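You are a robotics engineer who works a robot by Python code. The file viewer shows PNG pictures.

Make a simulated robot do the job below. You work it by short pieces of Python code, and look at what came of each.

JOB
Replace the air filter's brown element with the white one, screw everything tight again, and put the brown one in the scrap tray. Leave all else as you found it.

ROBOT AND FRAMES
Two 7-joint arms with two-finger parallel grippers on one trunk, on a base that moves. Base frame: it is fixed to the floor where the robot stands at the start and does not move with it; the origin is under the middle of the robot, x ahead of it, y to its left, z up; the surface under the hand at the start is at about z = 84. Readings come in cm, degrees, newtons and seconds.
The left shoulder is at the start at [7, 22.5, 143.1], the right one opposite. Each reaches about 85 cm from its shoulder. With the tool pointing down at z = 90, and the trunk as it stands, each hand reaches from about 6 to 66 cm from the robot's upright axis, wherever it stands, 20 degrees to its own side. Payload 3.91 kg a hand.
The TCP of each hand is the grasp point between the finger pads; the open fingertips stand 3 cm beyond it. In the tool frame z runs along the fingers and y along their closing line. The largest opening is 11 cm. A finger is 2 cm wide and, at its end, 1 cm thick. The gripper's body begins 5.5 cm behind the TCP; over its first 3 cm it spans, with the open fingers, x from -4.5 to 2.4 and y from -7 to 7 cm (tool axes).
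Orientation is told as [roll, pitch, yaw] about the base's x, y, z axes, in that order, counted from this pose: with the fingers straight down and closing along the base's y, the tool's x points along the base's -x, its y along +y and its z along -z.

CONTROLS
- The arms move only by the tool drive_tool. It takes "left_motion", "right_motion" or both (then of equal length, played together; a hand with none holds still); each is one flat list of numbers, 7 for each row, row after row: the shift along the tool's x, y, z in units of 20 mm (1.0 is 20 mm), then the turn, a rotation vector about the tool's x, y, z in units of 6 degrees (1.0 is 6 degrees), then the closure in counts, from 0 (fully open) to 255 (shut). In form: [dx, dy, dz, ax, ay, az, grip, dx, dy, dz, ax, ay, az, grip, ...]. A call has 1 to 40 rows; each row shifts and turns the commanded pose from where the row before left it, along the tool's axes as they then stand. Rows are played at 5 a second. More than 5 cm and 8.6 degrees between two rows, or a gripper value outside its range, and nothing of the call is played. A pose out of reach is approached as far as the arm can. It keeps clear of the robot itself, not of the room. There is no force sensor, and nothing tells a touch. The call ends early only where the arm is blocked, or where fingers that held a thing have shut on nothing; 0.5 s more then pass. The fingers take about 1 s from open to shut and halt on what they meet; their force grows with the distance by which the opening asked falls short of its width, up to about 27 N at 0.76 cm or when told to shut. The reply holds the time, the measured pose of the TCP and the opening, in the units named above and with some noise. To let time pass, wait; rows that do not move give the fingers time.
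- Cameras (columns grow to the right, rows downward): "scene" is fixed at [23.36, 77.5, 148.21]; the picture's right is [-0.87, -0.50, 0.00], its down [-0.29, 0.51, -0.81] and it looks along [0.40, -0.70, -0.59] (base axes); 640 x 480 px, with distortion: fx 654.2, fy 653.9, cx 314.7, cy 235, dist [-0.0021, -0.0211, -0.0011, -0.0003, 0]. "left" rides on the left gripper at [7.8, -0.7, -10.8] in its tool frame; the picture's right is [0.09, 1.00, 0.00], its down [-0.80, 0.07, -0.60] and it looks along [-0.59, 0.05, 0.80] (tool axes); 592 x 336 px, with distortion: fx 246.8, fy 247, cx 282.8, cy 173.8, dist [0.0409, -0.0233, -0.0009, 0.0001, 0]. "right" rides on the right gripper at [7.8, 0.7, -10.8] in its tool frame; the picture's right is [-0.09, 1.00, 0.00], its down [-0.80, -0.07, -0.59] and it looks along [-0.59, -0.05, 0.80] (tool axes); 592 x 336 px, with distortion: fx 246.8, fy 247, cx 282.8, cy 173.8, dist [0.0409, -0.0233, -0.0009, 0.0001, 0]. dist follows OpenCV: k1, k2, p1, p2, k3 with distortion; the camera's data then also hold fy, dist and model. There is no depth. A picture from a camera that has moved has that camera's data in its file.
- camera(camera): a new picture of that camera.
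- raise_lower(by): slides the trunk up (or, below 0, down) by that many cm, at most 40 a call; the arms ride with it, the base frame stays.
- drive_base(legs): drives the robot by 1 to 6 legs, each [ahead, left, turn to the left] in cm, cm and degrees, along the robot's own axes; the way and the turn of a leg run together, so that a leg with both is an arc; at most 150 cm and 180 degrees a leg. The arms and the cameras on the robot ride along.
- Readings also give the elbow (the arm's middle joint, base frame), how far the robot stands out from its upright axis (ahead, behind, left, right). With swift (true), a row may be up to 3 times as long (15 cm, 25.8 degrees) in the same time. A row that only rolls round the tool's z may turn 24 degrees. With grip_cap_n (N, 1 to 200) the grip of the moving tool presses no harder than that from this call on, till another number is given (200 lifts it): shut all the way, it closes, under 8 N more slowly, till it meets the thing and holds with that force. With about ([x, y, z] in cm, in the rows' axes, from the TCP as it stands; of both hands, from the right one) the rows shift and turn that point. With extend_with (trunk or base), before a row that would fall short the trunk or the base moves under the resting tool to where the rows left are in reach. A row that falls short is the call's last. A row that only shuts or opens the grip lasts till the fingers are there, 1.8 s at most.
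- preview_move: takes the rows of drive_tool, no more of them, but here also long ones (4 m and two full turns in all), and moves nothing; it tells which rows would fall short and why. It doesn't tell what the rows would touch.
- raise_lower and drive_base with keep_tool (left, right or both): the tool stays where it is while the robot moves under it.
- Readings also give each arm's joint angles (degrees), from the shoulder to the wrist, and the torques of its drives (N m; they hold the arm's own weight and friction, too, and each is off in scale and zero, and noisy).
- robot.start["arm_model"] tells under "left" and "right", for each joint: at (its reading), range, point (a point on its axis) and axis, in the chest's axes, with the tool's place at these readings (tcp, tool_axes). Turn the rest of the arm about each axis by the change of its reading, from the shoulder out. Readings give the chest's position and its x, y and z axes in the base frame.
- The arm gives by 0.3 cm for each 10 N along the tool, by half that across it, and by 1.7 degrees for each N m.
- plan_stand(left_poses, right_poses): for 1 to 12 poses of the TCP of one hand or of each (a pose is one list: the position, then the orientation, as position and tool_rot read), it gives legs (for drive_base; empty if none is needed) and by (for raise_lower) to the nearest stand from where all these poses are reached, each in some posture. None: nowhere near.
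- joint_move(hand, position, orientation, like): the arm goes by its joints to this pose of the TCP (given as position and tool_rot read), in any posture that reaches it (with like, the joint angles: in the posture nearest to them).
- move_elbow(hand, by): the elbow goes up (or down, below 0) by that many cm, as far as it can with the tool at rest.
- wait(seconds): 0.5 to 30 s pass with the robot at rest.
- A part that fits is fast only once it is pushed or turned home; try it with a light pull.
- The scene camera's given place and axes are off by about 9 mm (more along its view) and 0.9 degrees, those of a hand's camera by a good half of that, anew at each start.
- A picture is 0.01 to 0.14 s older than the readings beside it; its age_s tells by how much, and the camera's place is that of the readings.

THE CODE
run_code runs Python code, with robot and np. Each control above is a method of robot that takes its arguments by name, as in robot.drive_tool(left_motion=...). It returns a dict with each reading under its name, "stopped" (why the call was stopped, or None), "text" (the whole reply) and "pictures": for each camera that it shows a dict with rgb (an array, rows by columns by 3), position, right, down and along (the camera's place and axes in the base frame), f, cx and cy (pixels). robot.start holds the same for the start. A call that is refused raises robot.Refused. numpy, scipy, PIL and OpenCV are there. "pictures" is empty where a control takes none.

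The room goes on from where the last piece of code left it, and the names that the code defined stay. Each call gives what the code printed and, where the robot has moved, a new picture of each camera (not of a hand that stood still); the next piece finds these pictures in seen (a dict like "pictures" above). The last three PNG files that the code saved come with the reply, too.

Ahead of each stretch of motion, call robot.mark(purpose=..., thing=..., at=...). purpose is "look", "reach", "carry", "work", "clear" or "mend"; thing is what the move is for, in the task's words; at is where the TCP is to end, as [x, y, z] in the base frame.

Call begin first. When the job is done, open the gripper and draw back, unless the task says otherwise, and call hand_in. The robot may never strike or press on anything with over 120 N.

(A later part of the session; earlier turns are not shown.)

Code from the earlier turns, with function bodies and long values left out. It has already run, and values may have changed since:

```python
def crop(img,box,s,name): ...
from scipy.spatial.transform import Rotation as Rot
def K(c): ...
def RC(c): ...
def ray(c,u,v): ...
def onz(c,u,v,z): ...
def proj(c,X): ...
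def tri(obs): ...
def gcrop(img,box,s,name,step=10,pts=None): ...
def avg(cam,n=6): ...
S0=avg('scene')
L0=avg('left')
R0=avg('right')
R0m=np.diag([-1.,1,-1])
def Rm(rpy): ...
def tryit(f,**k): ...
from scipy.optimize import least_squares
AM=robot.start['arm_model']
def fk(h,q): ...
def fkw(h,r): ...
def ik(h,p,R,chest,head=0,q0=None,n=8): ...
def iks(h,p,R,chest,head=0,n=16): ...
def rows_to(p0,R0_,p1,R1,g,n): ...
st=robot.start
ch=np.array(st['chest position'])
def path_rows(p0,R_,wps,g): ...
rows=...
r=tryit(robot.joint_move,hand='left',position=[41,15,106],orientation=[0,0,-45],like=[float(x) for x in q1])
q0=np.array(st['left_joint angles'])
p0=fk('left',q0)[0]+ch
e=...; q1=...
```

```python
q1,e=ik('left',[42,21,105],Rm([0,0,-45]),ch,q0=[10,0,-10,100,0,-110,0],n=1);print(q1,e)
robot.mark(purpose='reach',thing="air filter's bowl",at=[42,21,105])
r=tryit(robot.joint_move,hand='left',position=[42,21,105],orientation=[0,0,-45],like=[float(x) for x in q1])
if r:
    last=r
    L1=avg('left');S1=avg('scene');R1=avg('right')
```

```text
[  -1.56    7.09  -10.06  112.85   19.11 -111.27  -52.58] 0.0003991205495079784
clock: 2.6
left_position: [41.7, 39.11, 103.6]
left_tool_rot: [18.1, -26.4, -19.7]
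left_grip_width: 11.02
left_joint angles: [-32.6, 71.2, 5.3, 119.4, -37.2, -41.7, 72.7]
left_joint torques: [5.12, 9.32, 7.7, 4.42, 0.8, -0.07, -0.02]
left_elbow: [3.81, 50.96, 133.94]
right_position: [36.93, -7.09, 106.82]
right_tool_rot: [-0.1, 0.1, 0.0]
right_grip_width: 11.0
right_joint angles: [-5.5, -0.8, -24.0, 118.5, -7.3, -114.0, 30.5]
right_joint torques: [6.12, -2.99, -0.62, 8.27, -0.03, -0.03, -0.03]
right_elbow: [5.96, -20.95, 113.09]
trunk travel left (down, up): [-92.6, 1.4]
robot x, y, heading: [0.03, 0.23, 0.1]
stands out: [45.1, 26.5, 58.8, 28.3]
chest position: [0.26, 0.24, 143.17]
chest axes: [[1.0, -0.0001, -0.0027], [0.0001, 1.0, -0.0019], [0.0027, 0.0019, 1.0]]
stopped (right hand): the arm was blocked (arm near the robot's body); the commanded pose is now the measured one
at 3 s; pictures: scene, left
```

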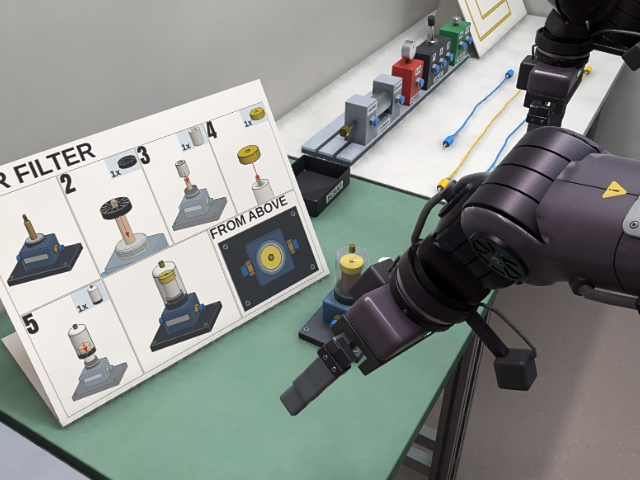

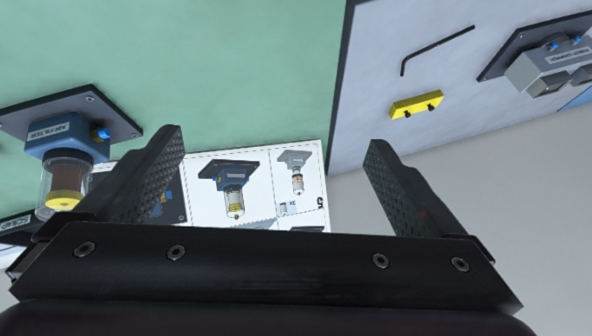

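```python
def ik5(h,p,R,chest,q5,q0):
    rg=np.array(AM[h]['range'],float);rg[6]=[-400,400];rg[5]=[-130,130]
    def f(q):
        a,B,_=fk(h,q); return np.r_[a-(np.array(p)-chest),20*Rot.from_matrix(B.T@R).as_rotvec(),0.3*(q[4]-q5)]
    s=least_squares(f,np.clip(q0,rg[:,0]+.1,rg[:,1]-.1),bounds=(rg[:,0],rg[:,1]));return s.x,np.linalg.norm(s.fun)
for p in ([36.9,-7.1,106.8],[47,0,94],[47,0,103],[47,-8,96]):
    print(p);q=np.array(last['right_joint angles'])
    for q5 in (-80,-60,-40,-20,0,20,40,60,80):
        q,e=ik5('right',p,Rm([0,0,0]),ch,q5,q);print('  ',q.round(0),round(e,2),(fk('right',q)[2][3]+ch).round(1))
```

```text
[36.9, -7.1, 106.8]
   [ -10.  -23.   -4.  114.  -75. -117.   71.] 3.38 [  4.5 -10.6 115.7]
   [  -8.  -23.   -5.  115.  -59. -119.   57.] 0.8 [  5.  -10.5 115.6]
   [  -8.  -16.  -11.  116.  -40. -117.   46.] 0.0 [  4.9 -14.  114.4]
   [  -7.   -6.  -19.  117.  -20. -115.   37.] 0.0 [  5.4 -18.5 113.4]
   [  -4.    2.  -27.  118.    0. -114.   27.] 0.0 [  6.9 -22.5 113.1]
   [   1.    9.  -36.  117.   20. -115.   18.] 0.0 [  9.3 -26.1 113.4]
   [   8.   16.  -45.  116.   40. -117.    8.] 0.0 [ 12.7 -29.1 114.4]
   [  18.   21.  -57.  114.   60. -121.   -1.] 0.0 [ 17.  -31.6 116.3]
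   [  32.   25.  -72.  111.   80. -128.   -8.] 0.0 [ 22.2 -33.4 119.7]
[47, 0, 94]
   [ 36.   0. -41.  57. -80. -67. 114.] 0.0 [ 25.7 -21.2 119.7]
   [ 22.  -6. -23.  66. -60. -87.  83.] 0.0 [ 19.9 -18.5 116.3]
   [ 17.  -7. -23.  71. -40. -89.  64.] 0.0 [ 17.5 -18.1 115.3]
   [ 14.  -7. -25.  74. -20. -90.  46.] 0.0 [ 16.2 -17.9 114.9]
   [ 13.  -7. -28.  75.  -0. -90.  29.] 0.0 [ 15.6 -17.6 114.8]
   [ 14.  -8. -32.  74.  20. -90.  13.] 0.0 [ 15.7 -17.  114.9]
   [ 15. -11. -34.  71.  40. -89.  -5.] 0.0 [ 16.2 -15.7 115.3]
   [ 17. -15. -33.  66.  60. -87. -24.] 0.0 [ 17.1 -13.5 116.3]
   [ 20. -23. -25.  59.  79. -78. -47.] 0.57 [ 18.1 -10.  118.2]
[47, 0, 103]
   [  19.  -23.   -0.   75.  -79. -112.   86.] 0.77 [ 18.  -10.7 117.8]
   [  16.  -20.   -7.   81.  -60. -109.   71.] 0.0 [ 16.8 -12.1 116.7]
   [  14.  -15.  -15.   85.  -40. -106.   57.] 0.0 [ 16.  -14.2 115.7]
   [  14.  -11.  -22.   87.  -20. -105.   43.] 0.0 [ 15.8 -15.9 115.2]
   [  14.   -8.  -28.   88.   -0. -104.   29.] 0.0 [ 16.2 -17.3 115. ]
   [  17.   -6.  -35.   87.   20. -105.   15.] 0.0 [ 17.2 -18.4 115.2]
   [  20.   -4.  -41.   85.   40. -106.    2.] 0.0 [ 18.8 -19.1 115.7]
   [  25.   -3.  -48.   81.   60. -109.  -13.] 0.0 [ 20.9 -19.5 116.7]
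   [  32.   -2.  -57.   75.   80. -116.  -26.] 0.0 [ 23.8 -19.9 118.4]
[47, -8, 96]
   [ 18.  -8.  -3.  73. -80. -97.  85.] 0.0 [ 18.  -18.2 115.5]
   [ 13.  -7.  -6.  79. -60. -96.  67.] 0.0 [ 15.8 -18.6 114.7]
   [ 10.  -5. -10.  83. -40. -96.  51.] 0.0 [ 14.2 -19.2 114.2]
   [  8.  -4. -15.  86. -20. -95.  35.] 0.0 [ 13.3 -19.8 113.9]
   [  8.  -3. -20.  86.  -0. -95.  20.] 0.0 [ 13.1 -20.3 113.8]
   [  9.  -2. -25.  86.  20. -95.   5.] 0.0 [ 13.6 -20.5 113.9]
   [ 11.  -2. -29.  83.  40. -96. -11.] 0.0 [ 14.6 -20.3 114.2]
   [ 15.  -3. -33.  79.  60. -96. -28.] 0.0 [ 16.2 -19.8 114.7]
   [ 19.  -5. -35.  73.  80. -97. -45.] 0.0 [ 18.2 -18.8 115.5]
at 3 s; pictures: none, as the robot has not moved
```

```python
b=np.array([6,6,0])
for pit,yw in ((-30,35),(-25,35),(-30,45)):
    wps=[([42,-5,103],[0,-30,50],9),([53,16,100],[0,pit,yw],8),([53,16,93],[0,pit,yw],3),([53,16,101],[0,pit,yw],3),([58,-7,99],[0,pit,10],6),([73,-9,95],[0,pit,0],4),([73.5,-9,88],[0,pit,0],3)]
    rows=path_rows(last['right_position'],Rm(last['right_tool_rot']),[(np.array(p)-b,o,n) for p,o,n in wps],0)
    print(pit,yw,robot.preview_move(right_motion=rows)['text'][:350])
    q=np.array(last['right_joint angles'])
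    for p,o,n in wps:
        q,e=ik('right',np.array(p)-b,Rm(o),ch,q0=q,n=1);print('   ',q.round(0),round(e,2),(fk('right',q)[2][3]+ch).round(1))
gcrop(L1['rgb'],(0,70,160,230),6,'a.png')
```

```text
-30 35 right hand would fall short: row 2, 3, 4, 5, 6, 7, 8, 9 (row 2: the arm would meet the robot's body; short by 0.5 cm and 5.0 degrees; another posture of the arm reaches the last pose; with extend_with the robot looks for a place from which the rows are in reach)
    [-18. -23.  19. 122. -84. -76.   8.] 0.38 [  0.2 -11.3 116.1]
    [ 18.   6. -50.  89. -23. -66.  40.] 0.0 [ 17.8 -23.9 115.1]
    [ 29.  10. -66.  77. -22. -52.  56.] 0.0 [ 22.1 -25.7 117.3]
    [ 36.  12. -65.  88. -44. -58.  77.] 0.0 [ 25.3 -26.8 119.7]
    [ 22.  35. -44.  97. -40. -56.  79.] 0.0 [ 17.9 -38.4 120.1]
    [ 39.  16. -42.  54. -26. -47.  61.] 0.0 [ 26.5 -29.2 121.3]
    [ 43.   7. -47.  31. -17. -33.  55.] 0.0 [ 28.4 -24.6 122.2]
-25 35 right hand would fall short: row 2, 3, 4, 5, 6, 7, 8, 9 (row 2: the arm would meet the robot's body; short by 0.5 cm and 5.0 degrees; another posture of the arm reaches the last pose; with extend_with the robot looks for a place from which the rows are in reach)
    [-18. -23.  19. 122. -84. -76.   8.] 0.38 [  0.2 -11.3 116.1]
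    [ 24.   4. -49.  84. -41. -68.  57.] 0.0 [ 20.7 -23.  116.4]
    [ 34.   8. -68.  73. -34. -53.  67.] 0.0 [ 24.4 -24.6 118.7]
    [ 31.   6. -54.  84. -51. -64.  73.] 0.0 [ 23.7 -23.9 118.2]
    [ 16.  25. -30.  94. -49. -63.  72.] 0.0 [ 16.4 -34.1 117.1]
    [ 40.  12. -37.  49. -30. -51.  58.] 0.0 [ 27.4 -27.5 121.6]
    [ 43.   1. -29.  25. -12. -39.  35.] 0.0 [ 28.7 -22.1 122.4]
-30 45 right hand would fall short: row 2, 3, 4, 5, 6, 7, 8, 9 (row 2: the arm would meet the robot's body; short by 0.5 cm and 5.0 degrees; another posture of the arm reaches the last pose; with extend_with the robot looks for a place from which the rows are in reach)
    [-18. -23.  19. 122. -84. -76.   8.] 0.38 [  0.2 -11.3 116.1]
    [ 17.   4. -44.  88. -33. -63.  35.] 0.0 [ 17.4 -23.3 115. ]
    [ 27.  10. -61.  76. -28. -48.  46.] 0.0 [ 21.4 -25.7 117. ]
    [ 33.  12. -59.  87. -47. -54.  64.] 0.0 [ 24.1 -26.8 118.8]
    [ 19.  33. -41.  97. -39. -57.  75.] 0.0 [ 17.  -37.8 119.3]
    [ 37.  14. -38.  54. -23. -49.  56.] 0.0 [ 25.9 -28.5 120.5]
    [ 43.   7. -47.  31. -17. -33.  55.] 0.0 [ 28.4 -24.6 122.2]
at 3 s; pictures: scene, a.png
```

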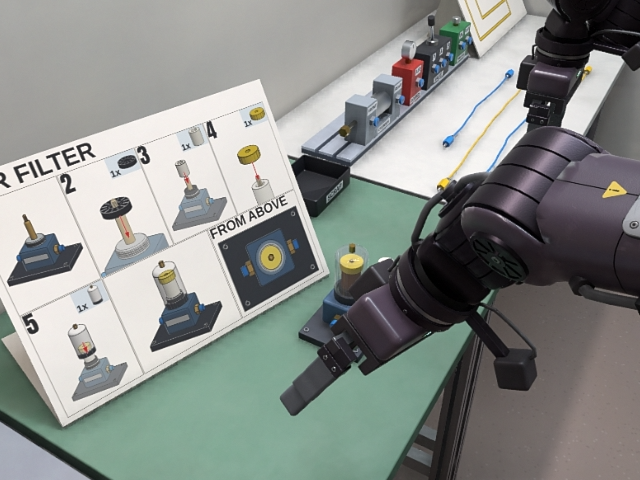

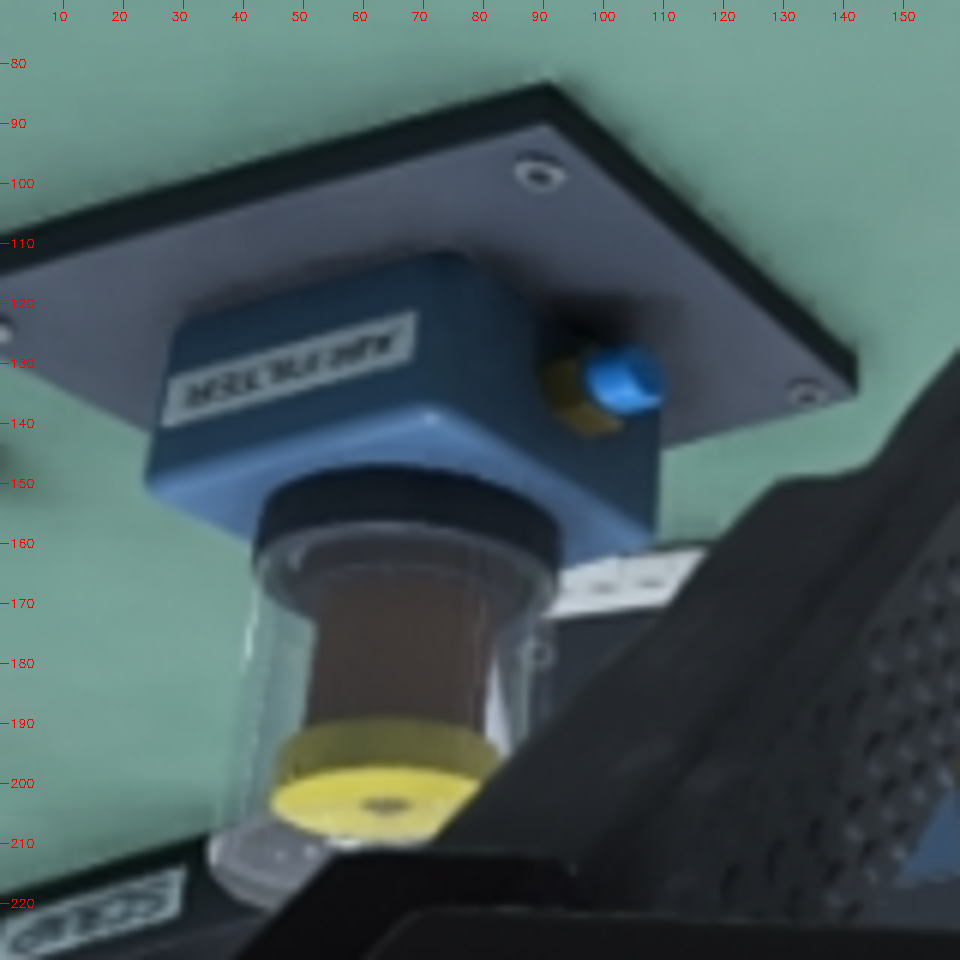

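```python
for rp,ro in (([50,-8,103],[0,-30,35]),([50,-10,103],[0,-30,45]),([48,-10,103],[0,-30,35]),([50,-8,103],[0,-30,20]),([48,-7,103],[0,-30,25])):
    pit,yw=-30,35
    wps=[(rp,ro,9),([53,16,100],[0,pit,yw],8),([53,16,93],[0,pit,yw],3),([53,16,101],[0,pit,yw],3),([58,-7,99],[0,pit,10],6),([73,-9,95],[0,pit,0],4),([73.5,-9,88],[0,pit,0],3)]
    rows=path_rows(last['right_position'],Rm(last['right_tool_rot']),[(np.array(p)-b,o,n) for p,o,n in wps],0)
    print(rp,ro,robot.preview_move(right_motion=rows)['text'][:200])
    q=np.array(last['right_joint angles'])
    for q5 in (-40,-20,0,20):
        q,e=ik5('right',np.array(rp)-b,Rm(ro),ch,q5,q);print('  ',q.round(0),round(e,2),(fk('right',q)[2][3]+ch).round(1))
```

```text
[50, -8, 103] [0, -30, 35] right hand would fall short: row 7, 8, 9 (row 7: the arm would meet the robot's body; short by 1.1 cm and 5.0 degrees; another posture of the arm reaches the last pose; with extend_with the robot look
   [-13. -21.  14. 116. -40. -78. -16.] 0.0 [  2.6 -12.  115.3]
   [-15. -23.   9. 118. -20. -79. -33.] 0.21 [  1.7 -11.  115.9]
   [-16. -23.   4. 118.  -0. -79. -49.] 0.52 [  1.4 -10.8 116. ]
   [-15. -23.  -0. 118.  20. -80. -65.] 0.76 [  2.  -10.7 115.9]
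[50, -10, 103] [0, -30, 45] right hand would fall short: row 2, 3, 4, 5, 6, 7, 8, 9, 14, 15, 16, 17 (row 2: the arm would meet the robot's body; short by 1.3 cm and 6.0 degrees; another posture of the arm reaches the last pose; 
   [-10. -23.  17. 115. -40. -82. -28.] 1.83 [  4.  -11.3 115.4]
   [-12. -23.  12. 116. -20. -84. -44.] 1.98 [  3.3 -11.1 115.6]
   [-11. -23.   8. 117.   0. -86. -60.] 1.88 [  3.5 -11.  115.6]
   [-10. -23.   5. 116.  20. -88. -78.] 1.57 [  4.4 -10.9 115.5]
[48, -10, 103] [0, -30, 35] right hand would fall short: row 6, 8, 9, 15 (row 6: the arm would meet the robot's body; short by 1.0 cm and 4.0 degrees; another posture of the arm reaches the last pose; with extend_with the robot 
   [-16. -23.  16. 120. -40. -78. -19.] 0.58 [  1.  -11.2 115.9]
   [-19. -23.  10. 121. -20. -78. -35.] 0.94 [ -0.  -11.  116.2]
   [-19. -23.   5. 122.  -0. -80. -51.] 1.14 [ -0.1 -10.9 116.3]
   [-18. -23.   1. 121.  20. -81. -67.] 1.23 [  0.7 -10.8 116.2]
[50, -8, 103] [0, -30, 20] every row is in reach
   [-13.   9.  -5. 118. -40. -69.  31.] 0.0 [  2.3 -27.1 113.8]
   [-17.  -2.  -4. 119. -20. -72.   3.] 0.0 [  0.1 -21.5 113.9]
   [-19.  -9.  -5. 119.  -0. -73. -20.] 0.0 [ -0.6 -17.7 114.5]
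   [-19. -16.  -6. 119.  20. -72. -44.] 0.0 [ -0.2 -13.8 115.3]
[48, -7, 103] [0, -30, 25] every row is in reach
   [-18.   4.  -3. 120. -40. -70.  21.] 0.0 [ -0.1 -24.2 114. ]
   [-21.  -7.  -2. 122. -20. -72.  -6.] 0.0 [ -1.9 -18.9 114.7]
   [-23. -14.  -4. 122.  -0. -73. -30.] 0.0 [ -2.4 -15.2 115.5]
   [-22. -21.  -6. 122.  20. -72. -53.] 0.0 [ -1.8 -11.6 116.5]
at 3 s; pictures: scene
```

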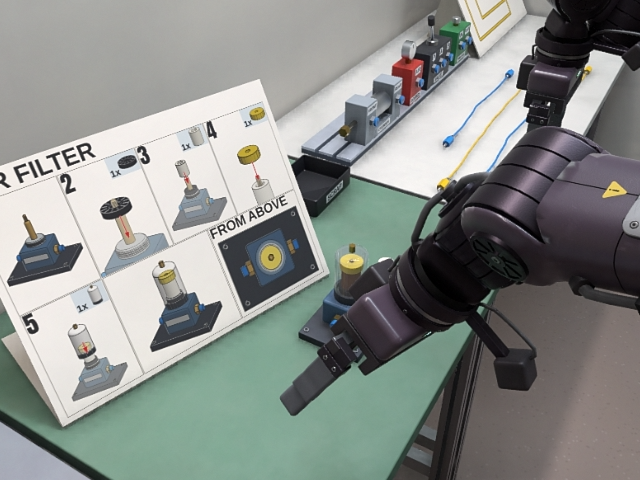

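```python
def read(n=6):
    L=[robot.camera(camera='scene') for i in range(n)]
    return L
def rpy(R): return Rot.from_matrix(R@R0m).as_euler('xyz',degrees=True)
def meas(h,L=None):
    L=L or read()
    return np.mean([l[h+'_position'] for l in L],0),Rot.from_matrix([Rm(l[h+'_tool_rot']) for l in L]).mean().as_matrix()
L=read();print(L[0].keys())
CMD={};G={'left':0,'right':0}
if 'left_position' in L[0]:
    print([l['left_position'] for l in L],[l['clock'] for l in L])
    for h in G: CMD[h]=meas(h,L)
else:
    for h in G: CMD[h]=(np.array(last[h+'_position']),Rm(last[h+'_tool_rot']))
def cnt(w): return float(np.clip(255*(1-w/11),0,255))
def brief(r,h):
    print(h,'t',r['clock'],r[h+'_position'],r[h+'_tool_rot'],'w',r[h+'_grip_width'],'q',r[h+'_joint angles'],'tq',r[h+'_joint torques'],'elb',r[h+'_elbow'],'chz',r['chest position'][2],'STOP' if r['stopped'] else '',r['stopped'] or '')
def poses_rows(h,poses):
    p,R=CMD[h];out=[]
    for q,Q,g in poses:
        out+=list(R.T@(np.array(q)-p)/2)+list(np.degrees(Rot.from_matrix(R.T@Q).as_rotvec())/6)+[g];p,R=np.array(q,float),Q
    return [float(round(x,6)) for x in out],(p,R)
LOG=[]
def play(h,poses,quiet=False,**k):
    global last
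    rows,end=poses_rows(h,poses)
    r=robot.drive_tool(**{h+'_motion':rows},**k);last=r;LOG.append(r)
    CMD[h]=end;G[h]=poses[-1][2]
    if r['stopped'] or 'short' in r['text']:
        print(r['text']);CMD[h]=(np.array(r[h+'_position']),Rm(r[h+'_tool_rot']))
    elif not quiet: brief(r,h)
    return r
def line(a,b_,n,g0,g1=None,ease=False):
    (p,R),(q,Q)=a,b_;q=np.array(q,float);rv=Rot.from_matrix(R.T@Q).as_rotvec();g1=g0 if g1 is None else g1;out=[]
    for i in range(1,n+1):
        s=i/n
        if ease: s=0.5*s+0.5*(3*s*s-2*s**3)
        out.append((p+(q-p)*s,R@Rot.from_rotvec(rv*s).as_matrix(),g0+(g1-g0)*i/n))
    return out
robot.mark(purpose='reach',thing='brown element',at=[42,-13,103])
ps=line(CMD['right'],([42,-13,103],Rm([0,-30,15])),6,0,cnt(6),True)
print(robot.preview_move(right_motion=poses_rows('right',ps)[0])['text'])
r=play('right',ps);print(r['pictures'].keys())
```

```text
dict_keys(['stopped', 'text', 'taken', 'pictures'])
every row is in reach
right t 5.1 [41.73, -13.13, 102.98] [0.0, -30.2, 14.9] w 5.99 q [-19.4, 11.7, -13.1, 123.0, -14.6, -70.3, 18.2] tq [4.03, 0.47, 0.66, 9.15, 0.3, 0.5, -0.02] elb [-0.86, -28.02, 114.83] chz 143.09  
dict_keys([])
at 5 s; pictures: scene, right
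```

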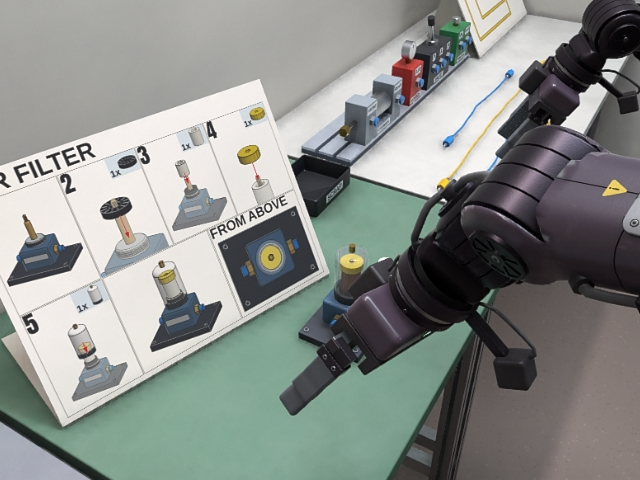

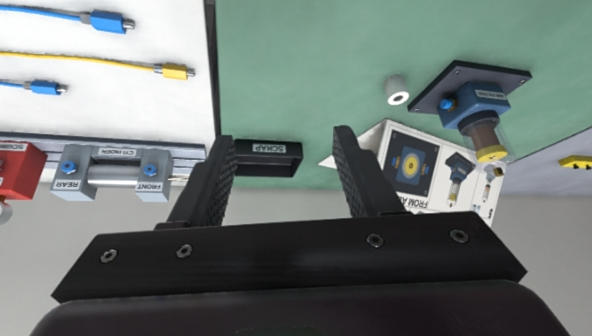

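```python
R2=avg('right')
print(last['text'])
CMD['left']=(np.array(last['left_position']),Rm(last['left_tool_rot']))
ps=line(CMD['left'],([44,22,105],Rm([0,0,-70])),12,0)+line((np.array([44,22,105]),Rm([0,0,-70])),([47,10,105],Rm([0,0,-170])),14,0)
print(robot.preview_move(left_motion=poses_rows('left',ps)[0])['text'])
gcrop(R2['rgb'],(375,50,545,190),6,'a.png')
x=[robot.camera(camera='right')['pictures']['right'] for i in range(4)]
print([(c['position'],c['along'].tolist()) for c in x])
```

```text
clock: 5.1
left_position: [41.54, 39.17, 103.67]
left_tool_rot: [18.1, -26.4, -19.9]
left_grip_width: 11.02
left_joint angles: [-32.6, 71.3, 5.4, 119.3, -37.2, -41.5, 72.7]
left_joint torques: [5.7, 8.92, 7.46, 4.1, 0.87, -0.17, -0.05]
left_elbow: [3.82, 50.89, 134.2]
right_position: [41.73, -13.13, 102.98]
right_tool_rot: [0.0, -30.2, 14.9]
right_grip_width: 5.99
right_joint angles: [-19.4, 11.7, -13.1, 123.0, -14.6, -70.3, 18.2]
right_joint torques: [4.03, 0.47, 0.66, 9.15, 0.3, 0.5, -0.02]
right_elbow: [-0.86, -28.02, 114.83]
right joints allow a turn about the tool's z of: [90.0, -320.0]
trunk travel left (down, up): [-92.6, 1.4]
robot x, y, heading: [0.03, 0.23, 0.1]
stands out: [45.1, 26.5, 58.7, 34.2]
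chest position: [0.16, 0.06, 143.09]
chest axes: [[1.0, 0.0, -0.002], [0.0, 1.0, -0.0013], [0.002, 0.0013, 1.0]]
every row is in reach
[(array([ 30.03, -15.72, 108.44]), [0.8979, 0.1877, -0.3982]), (array([ 30.03, -15.72, 108.44]), [0.8979, 0.1877, -0.3982]), (array([ 30.03, -15.72, 108.44]), [0.8979, 0.1877, -0.3982]), (array([ 30.03, -15.72, 108.44]), [0.8979, 0.1877, -0.3982])]
at 5 s; pictures: scene, a.png
```

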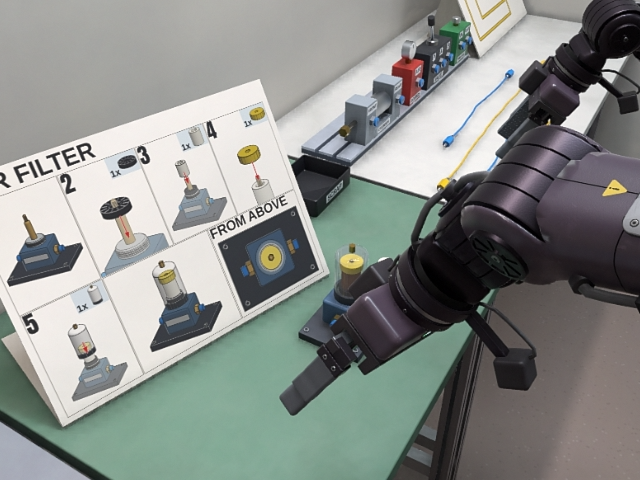

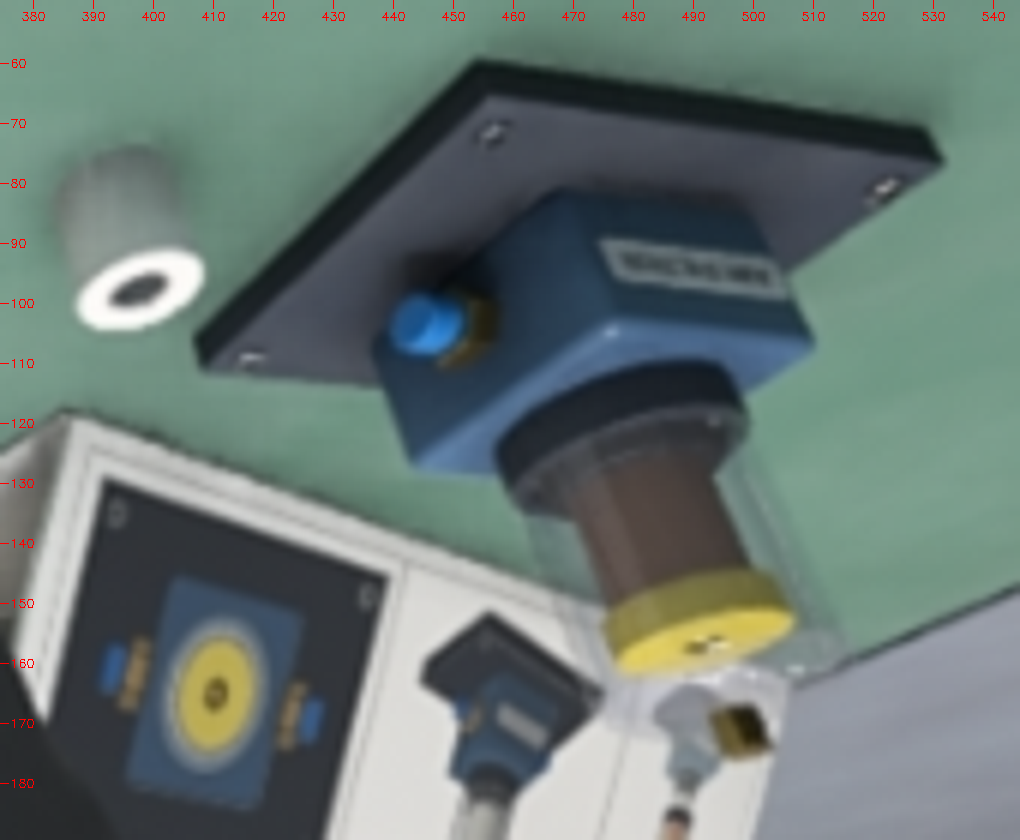

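```python
print('nip',tri([(S0,351.8,244.5),(R2,499,173)]))
print('nut',tri([(L1,63.8,203.7),(R2,491.3,156.7),(S0,351.2,260.6)]))
robot.mark(purpose='reach',thing="air filter's bowl",at=[53,16,105])
r=robot.drive_base(legs=[[6,6,0]]);last=r;print(r['text'])
for h in G: CMD[h]=(np.array(last[h+'_position']),Rm(last[h+'_tool_rot']))
if not r['stopped']:
    R3=avg('right');L2=avg('left');S2=avg('scene')
    ps=line(CMD['left'],([52,23,105],Rm([0,0,-80])),11,0,cnt(9),True)
    pv=robot.preview_move(left_motion=poses_rows('left',ps)[0])['text'];print(pv)
    if 'every' in pv:
        r=play('left',ps);L3=avg('left');S3=avg('scene');print(r['text'])
```

```text
nip (array([52.91, 16.46, 97.07]), [0.11183663229398079, 0.11183663229400008])
nut (array([52.67, 16.05, 94.96]), [0.7155766242214804, 0.12449339566952701, 0.765908558425318])
clock: 6.8
left_position: [47.7, 45.32, 103.54]
left_tool_rot: [18.0, -26.3, -19.7]
left_grip_width: 11.02
left_joint angles: [-32.8, 71.3, 5.5, 119.4, -37.2, -41.5, 72.8]
left_joint torques: [5.53, 9.32, 7.37, 4.19, 0.96, -0.19, -0.02]
left_elbow: [9.45, 57.29, 134.04]
right_position: [47.92, -7.12, 102.96]
right_tool_rot: [-0.1, -30.1, 15.0]
right_grip_width: 5.99
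right_joint angles: [-19.5, 11.8, -13.1, 123.1, -14.6, -70.3, 18.2]
right_joint torques: [3.83, 0.42, 1.13, 9.27, 0.14, 0.57, -0.12]
right_elbow: [5.16, -22.31, 114.88]
trunk travel left (down, up): [-92.6, 1.4]
robot x, y, heading: [6.08, 5.69, -0.1]
stands out: [45.2, 26.5, 59.0, 34.0]
chest position: [6.61, 6.43, 143.12]
chest axes: [[1.0, 0.0, -0.0037], [0.0, 1.0, -0.003], [0.0037, 0.003, 1.0]]
every row is in reach
left t 9.9 [51.59, 22.78, 105.11] [0.1, 0.1, -80.1] w 9.0 q [69.7, 40.2, -84.6, 96.6, -83.8, -16.4, 64.6] tq [15.19, 1.11, 7.99, 2.67, -0.13, -0.08, -0.02] elb [35.55, 46.36, 135.15] chz 143.24  
clock: 9.9
left_position: [51.59, 22.78, 105.11]
left_tool_rot: [0.1, 0.1, -80.1]
left_grip_width: 9.0
left_joint angles: [69.7, 40.2, -84.6, 96.6, -83.8, -16.4, 64.6]
left_joint torques: [15.19, 1.11, 7.99, 2.67, -0.13, -0.08, -0.02]
left_elbow: [35.55, 46.36, 135.15]
right_position: [47.97, -7.27, 103.04]
right_tool_rot: [0.0, -30.1, 14.9]
right_grip_width: 5.99
right_joint angles: [-19.6, 12.0, -13.3, 123.1, -14.4, -70.2, 18.3]
right_joint torques: [4.51, -0.34, 1.17, 9.31, 0.18, 0.48, -0.04]
right_elbow: [4.9, -22.26, 114.8]
left joints allow a turn about the tool's z of: [250.0, -100.0]
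trunk travel left (down, up): [-92.6, 1.4]
robot x, y, heading: [6.05, 5.67, -0.1]
stands out: [53.4, 26.5, 47.4, 34.5]
chest position: [6.54, 6.0, 143.24]
chest axes: [[1.0, -0.0001, -0.0032], [0.0001, 1.0, -0.0002], [0.0032, 0.0002, 1.0]]
at 10 s; pictures: scene, right, left
```

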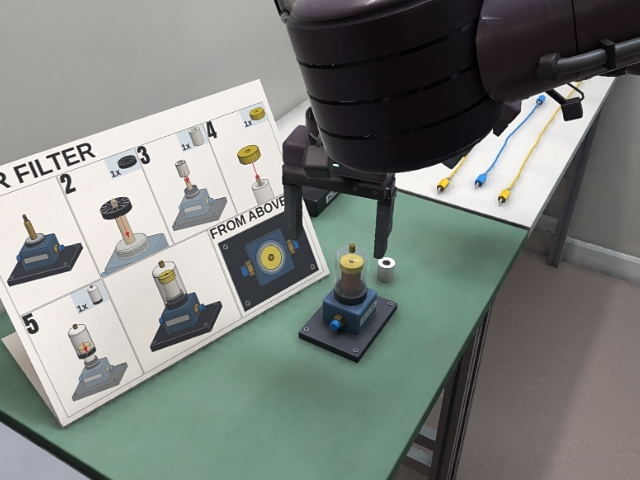

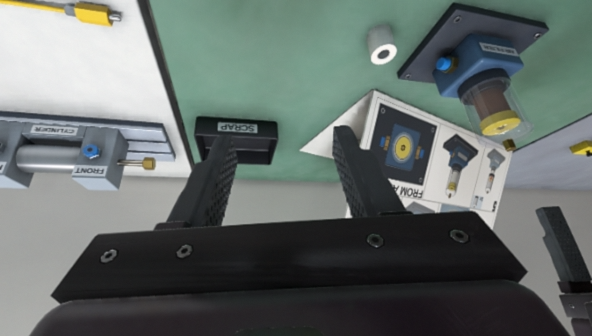

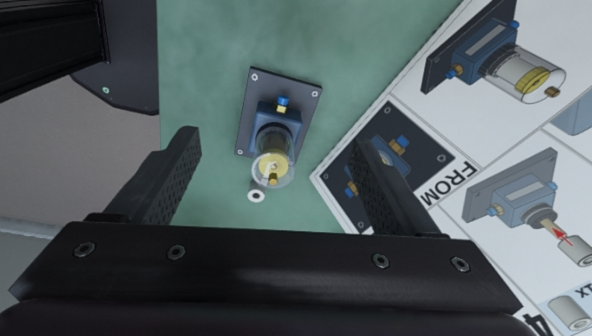

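```python
R4=avg('right')
gcrop(L3['rgb'],(215,55,345,215),7,'a.png')
gcrop(R4['rgb'],(360,0,560,160),6,'b.png')
gcrop(S3['rgb'],(290,230,410,370),8,'c.png')
```

```text
at 10 s; pictures: a.png, b.png, c.png
```

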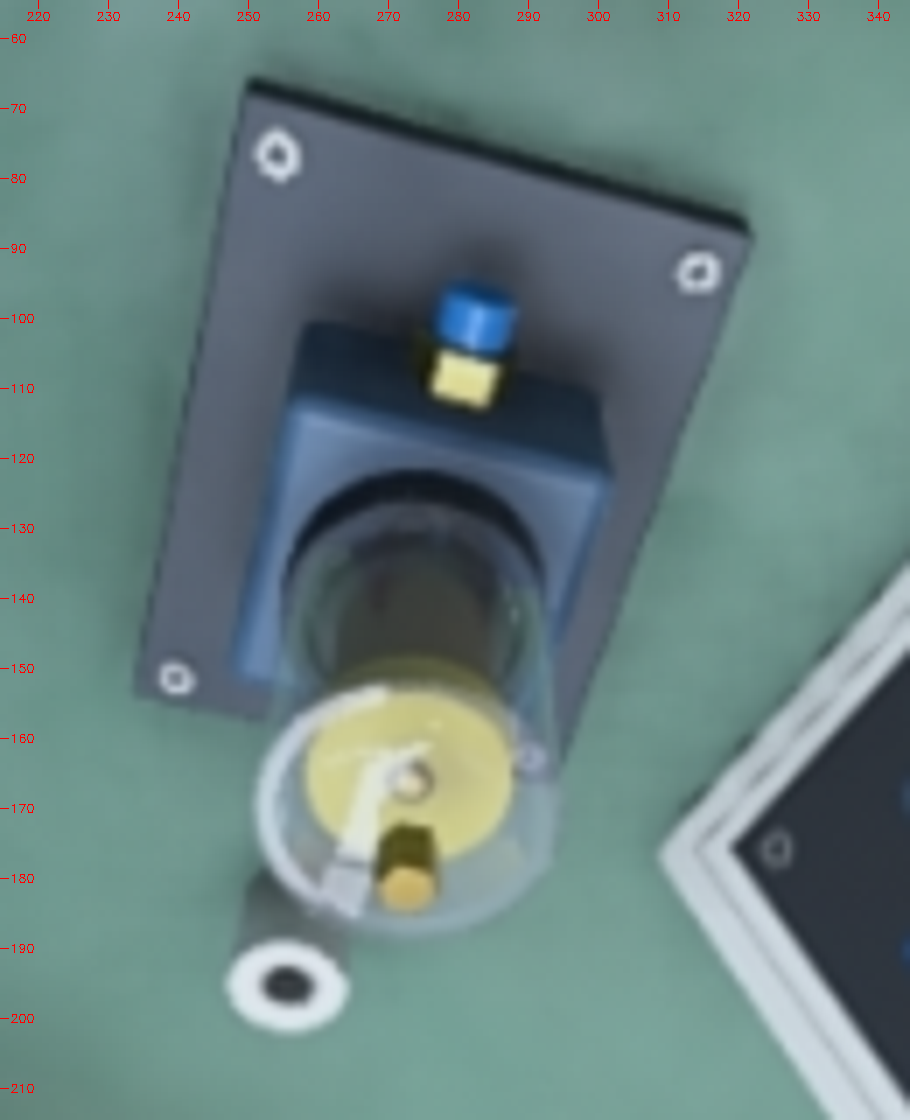

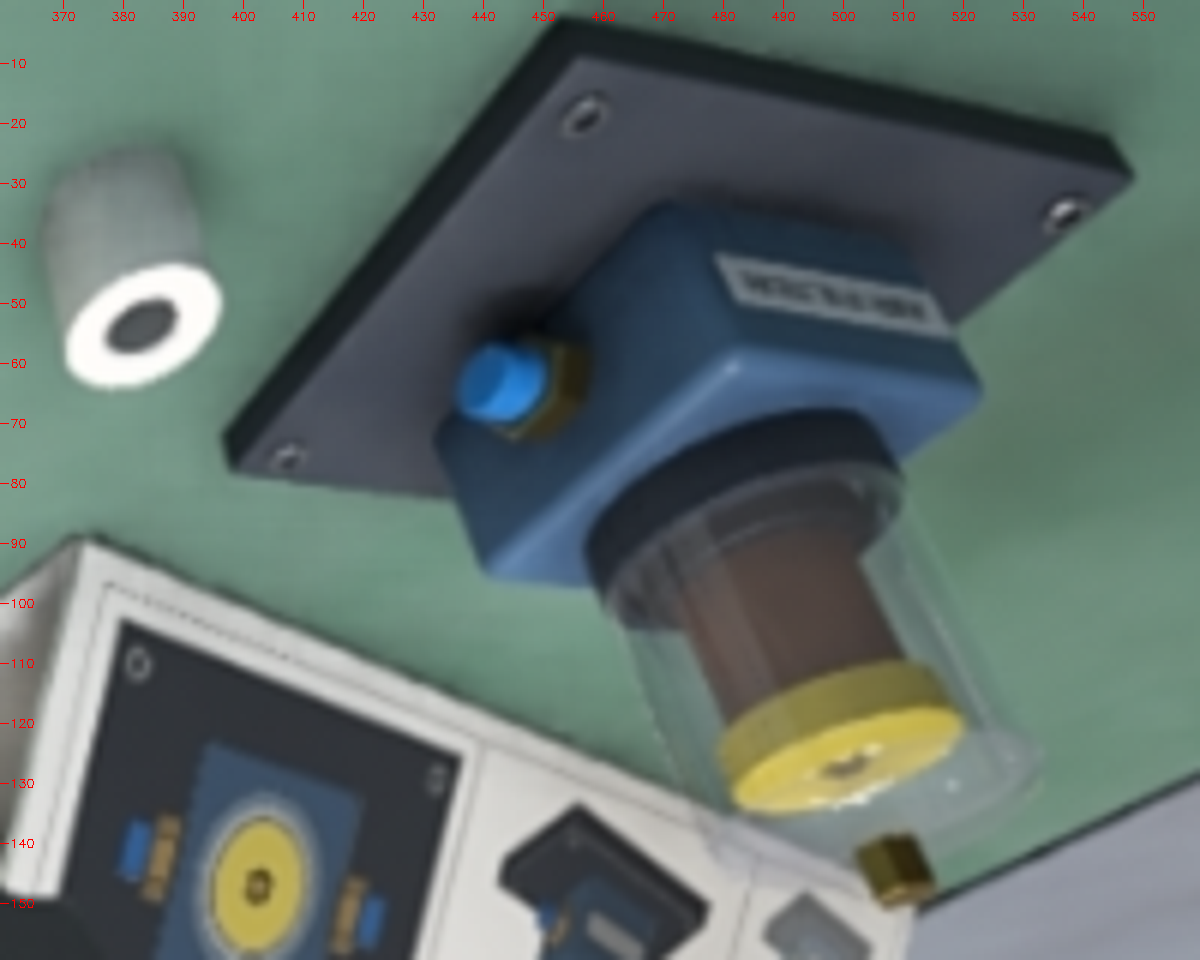

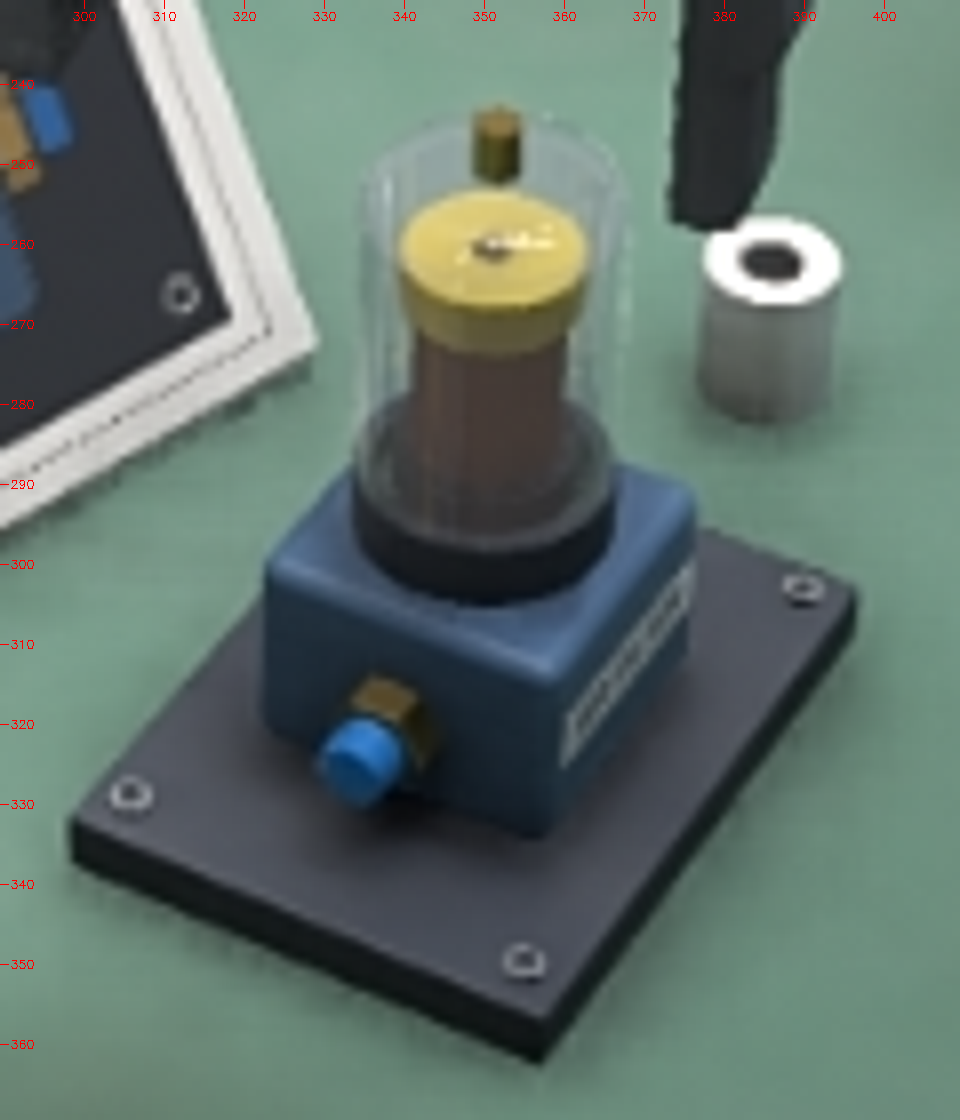

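```python
OBS=[('left',L0,dict(A=(190.7,137),B=(196.3,176.8),C=(116.3,131),W=(74.2,154.8))),
('left',L1,dict(A=(89.5,98.5),B=(134.2,135.2),N=(63.7,203.5))),
('left',L3,dict(A=(254.2,76.6),B=(314.2,93.4),C=(239.6,151.4),D=(290.1,162.6),N=(273.1,165.5),T=(272.6,181.4),W=(255.6,195.2),E=(325.4,175.8))),
('right',R0,dict(A=(488.5,139.6),W=(371.1,173.4),E=(397.5,211.3))),
('right',R2,dict(C=(456.5,71.7),A=(522,81),D=(416.2,109.2),N=(491.7,156.5),W=(397.7,97.8),E=(394,135),T=(499.2,173.7))),
('right',R4,dict(C=(457,18.7),A=(537.2,35.2),D=(407.5,75.7),N=(500.5,126.5),T=(510.3,148.2),W=(383.2,53.8),E=(382.5,110))),
('scene',S3,dict(A=(355,349.6),B=(305.9,328.75),C=(389.9,302.9),N=(351.1,260.5),T=(351.75,244.75),W=(386,262.1),E=(312.1,266.25)))]
PT=dict(A=[49,21,85.5],B=[56.5,21,85.5],C=[49,10.5,85.5],D=[56.5,10.5,85.5],N=[53,16,95],T=[53,16,97],W=[52.4,4.6,88],E=[61,11,86])
def adj(c,m):
    M=RC(c);d=dict(c);d['position']=np.array(c['position'])+M.T@m[:3]
    M2=Rot.from_rotvec(np.radians(m[3:6])).as_matrix().T@M
    d['right'],d['down'],d['along']=M2;return d
EXTRA=[]
def BA(verbose=True):
    global MNT,PT,DPS
    names=list(PT);cams=['left','right','scene']
    def un(x): return {c:x[6*i:6*i+6] for i,c in enumerate(cams)},{n:x[18+3*i:21+3*i] for i,n in enumerate(names)},x[18+3*len(names):].reshape(-1,6)
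    def f(x):
        m,p,d=un(x);res=[]
        for (cn,c,o),dd in zip(OBS,d):
            cc=adj(c,m[cn]+dd);ks=list(o)
            res+=list(((proj(cc,[p[k] for k in ks])-np.array([o[k] for k in ks]))/0.35).ravel())
            res+=list(dd/np.array([.06]*3+[.08]*3)*(30 if cn=='scene' else 1))
        for c in cams: res+=list(m[c]/(np.array([.6,.6,1,.6,.6,.6]) if c=='scene' else np.array([.35,.35,.5,.35,.35,.35])))
        res+=[(p[k][2]-p['A'][2])/.01 for k in 'BCD']+list((p['A']+p['D']-p['B']-p['C'])[:2]/.01)+[(p['A']-p['B'])@(p['A']-p['C'])/.1]
        res+=list((p['N']-p['T'])[:2]/.02)+list((p['N']-(p['A']+p['D'])/2)[:2]/.05)
        for e in EXTRA: res+=list(e(m,p))
        return np.array(res)
    s=least_squares(f,np.r_[np.zeros(18),np.ravel([PT[n] for n in names]),np.zeros(6*len(OBS))])
    MNT,PT,DPS=un(s.x);sd=un(np.sqrt(np.diag(np.linalg.inv(s.jac.T@s.jac))))
    print('cost',2*s.cost,'dof',len(s.fun)-len(s.x))
    for c in cams: print(c,MNT[c],sd[0][c])
    for n in names: print(n,PT[n],sd[1][n])
    if verbose:
      for (cn,c,o),dd in zip(OBS,DPS): print(cn,dd,{k:(proj(adj(c,MNT[cn]+dd),PT[k])[0]-o[k]).round(1).tolist() for k in o})
BA()
```

```text
cost 34.098763005375865 dof 64
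left [ 0.51 -0.2   0.6   0.2   0.31  0.47] [0.13 0.15 0.14 0.15 0.18 0.18]
right [-0.41  0.03  0.15  0.02  0.2   0.06] [0.22 0.19 0.18 0.18 0.21 0.16]
scene [ 0.2  -0.31  1.9   0.14 -0.15 -0.19] [0.33 0.32 0.48 0.2  0.22 0.21]
A [49.45 21.49 85.12] [0.1  0.09 0.2 ]
B [56.9  21.39 85.12] [0.13 0.11 0.2 ]
C [49.32 10.99 85.12] [0.1  0.12 0.2 ]
D [56.77 10.89 85.12] [0.13 0.13 0.2 ]
N [53.13 16.2  94.82] [0.11 0.11 0.16]
T [53.14 16.19 97.33] [0.11 0.11 0.16]
W [52.94  4.79 86.74] [0.12 0.14 0.2 ]
E [62.27 10.57 86.18] [0.16 0.14 0.2 ]
left [ 0.01  0.   -0.01 -0.   -0.    0.01] {'A': [0.1, 0.1], 'B': [0.0, 0.1], 'C': [0.1, -0.3], 'W': [-0.1, 0.1]}
left [-0.    0.02  0.01 -0.01 -0.   -0.03] {'A': [-0.1, -0.0], 'B': [-0.1, 0.1], 'N': [0.2, 0.0]}
left [ 0.01 -0.03  0.01  0.02  0.02  0.04] {'A': [0.3, 0.0], 'B': [0.1, 0.0], 'C': [0.1, -0.3], 'D': [-0.2, -0.1], 'N': [-0.1, 0.3], 'T': [-0.1, -0.3], 'W': [0.0, 0.1], 'E': [-0.0, 0.1]}
right [-0.01 -0.03  0.01  0.02 -0.04 -0.03] {'A': [-0.2, -0.3], 'W': [0.3, -0.1], 'E': [-0.2, 0.3]}
right [-0.01  0.01 -0.04  0.02  0.03  0.04] {'C': [0.2, 0.0], 'A': [0.3, 0.0], 'D': [-0.4, 0.3], 'N': [-0.1, -0.3], 'W': [-0.1, -0.3], 'E': [-0.1, -0.2], 'T': [-0.0, 0.5]}
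right [ 0.    0.02  0.03 -0.03  0.02 -0.01] {'C': [-0.3, 0.1], 'A': [0.1, 0.0], 'D': [0.1, -0.0], 'N': [-0.0, -0.0], 'T': [0.0, -0.1], 'W': [-0.1, 0.1], 'E': [0.2, -0.0]}
scene [ 0. -0.  0.  0. -0. -0.] {'A': [-0.1, -0.1], 'B': [0.1, 0.0], 'C': [-0.0, -0.1], 'N': [0.0, -0.1], 'T': [0.1, 0.1], 'W': [-0.1, 0.1], 'E': [-0.0, 0.1]}
at 10 s; pictures: none, as the robot has not moved
```

```python
AX=np.array([53.13,16.2])
def circ(c,r,z,n=40): 
    t=np.linspace(0,2*np.pi,n,endpoint=False);return np.c_[c[0]+r*np.cos(t),c[1]+r*np.sin(t),np.full(n,z)]
def cal(i): return adj(OBS[i][1],MNT[OBS[i][0]]+DPS[i])
Wp=PT['W']
M=np.vstack([circ(AX,2.2,88.9),circ(AX,2.2,90.0),circ(AX,2.05,96.1),circ(AX,1.5,94.8),circ(AX,1.5,93.8),circ(AX,1.3,90.8),circ(Wp,1.3,86.74),circ(Wp,1.3,83.8)])
c=cal(5);gcrop(c['rgb'],(360,0,560,160),6,'a.png',pts=proj(c,M))
c=cal(6);gcrop(c['rgb'],(320,230,410,320),11,'b.png',pts=proj(c,M))
c=cal(1);gcrop(c['rgb'],(20,135,120,230),10,'c.png',pts=proj(c,M))
def P3(z,c=None):
    c=AX if c is None else c
    return np.array([c[0],c[1],z])
ps=line(CMD['left'],(P3(102.5),Rm([0,0,-190])),14,40)+line((P3(102.5),Rm([0,0,-190])),(P3(95),Rm([0,0,-300])),14,40)+line((P3(95),Rm([0,0,-300])),(P3(95),Rm([0,0,-150])),2,40)+line((P3(95),Rm([0,0,-150])),(P3(95),Rm([0,0,0])),2,40)+line((P3(95),Rm([0,0,0])),(P3(103),Rm([0,0,0])),3,40)+line((P3(103),Rm([0,0,0])),(np.array([50,32,90]),Rm([0,0,0])),5,40)
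print(robot.preview_move(left_motion=poses_rows('left',ps)[0])['text'])
```

```text
every row is in reach
at 10 s; pictures: scene, a.png, b.png, c.png
```

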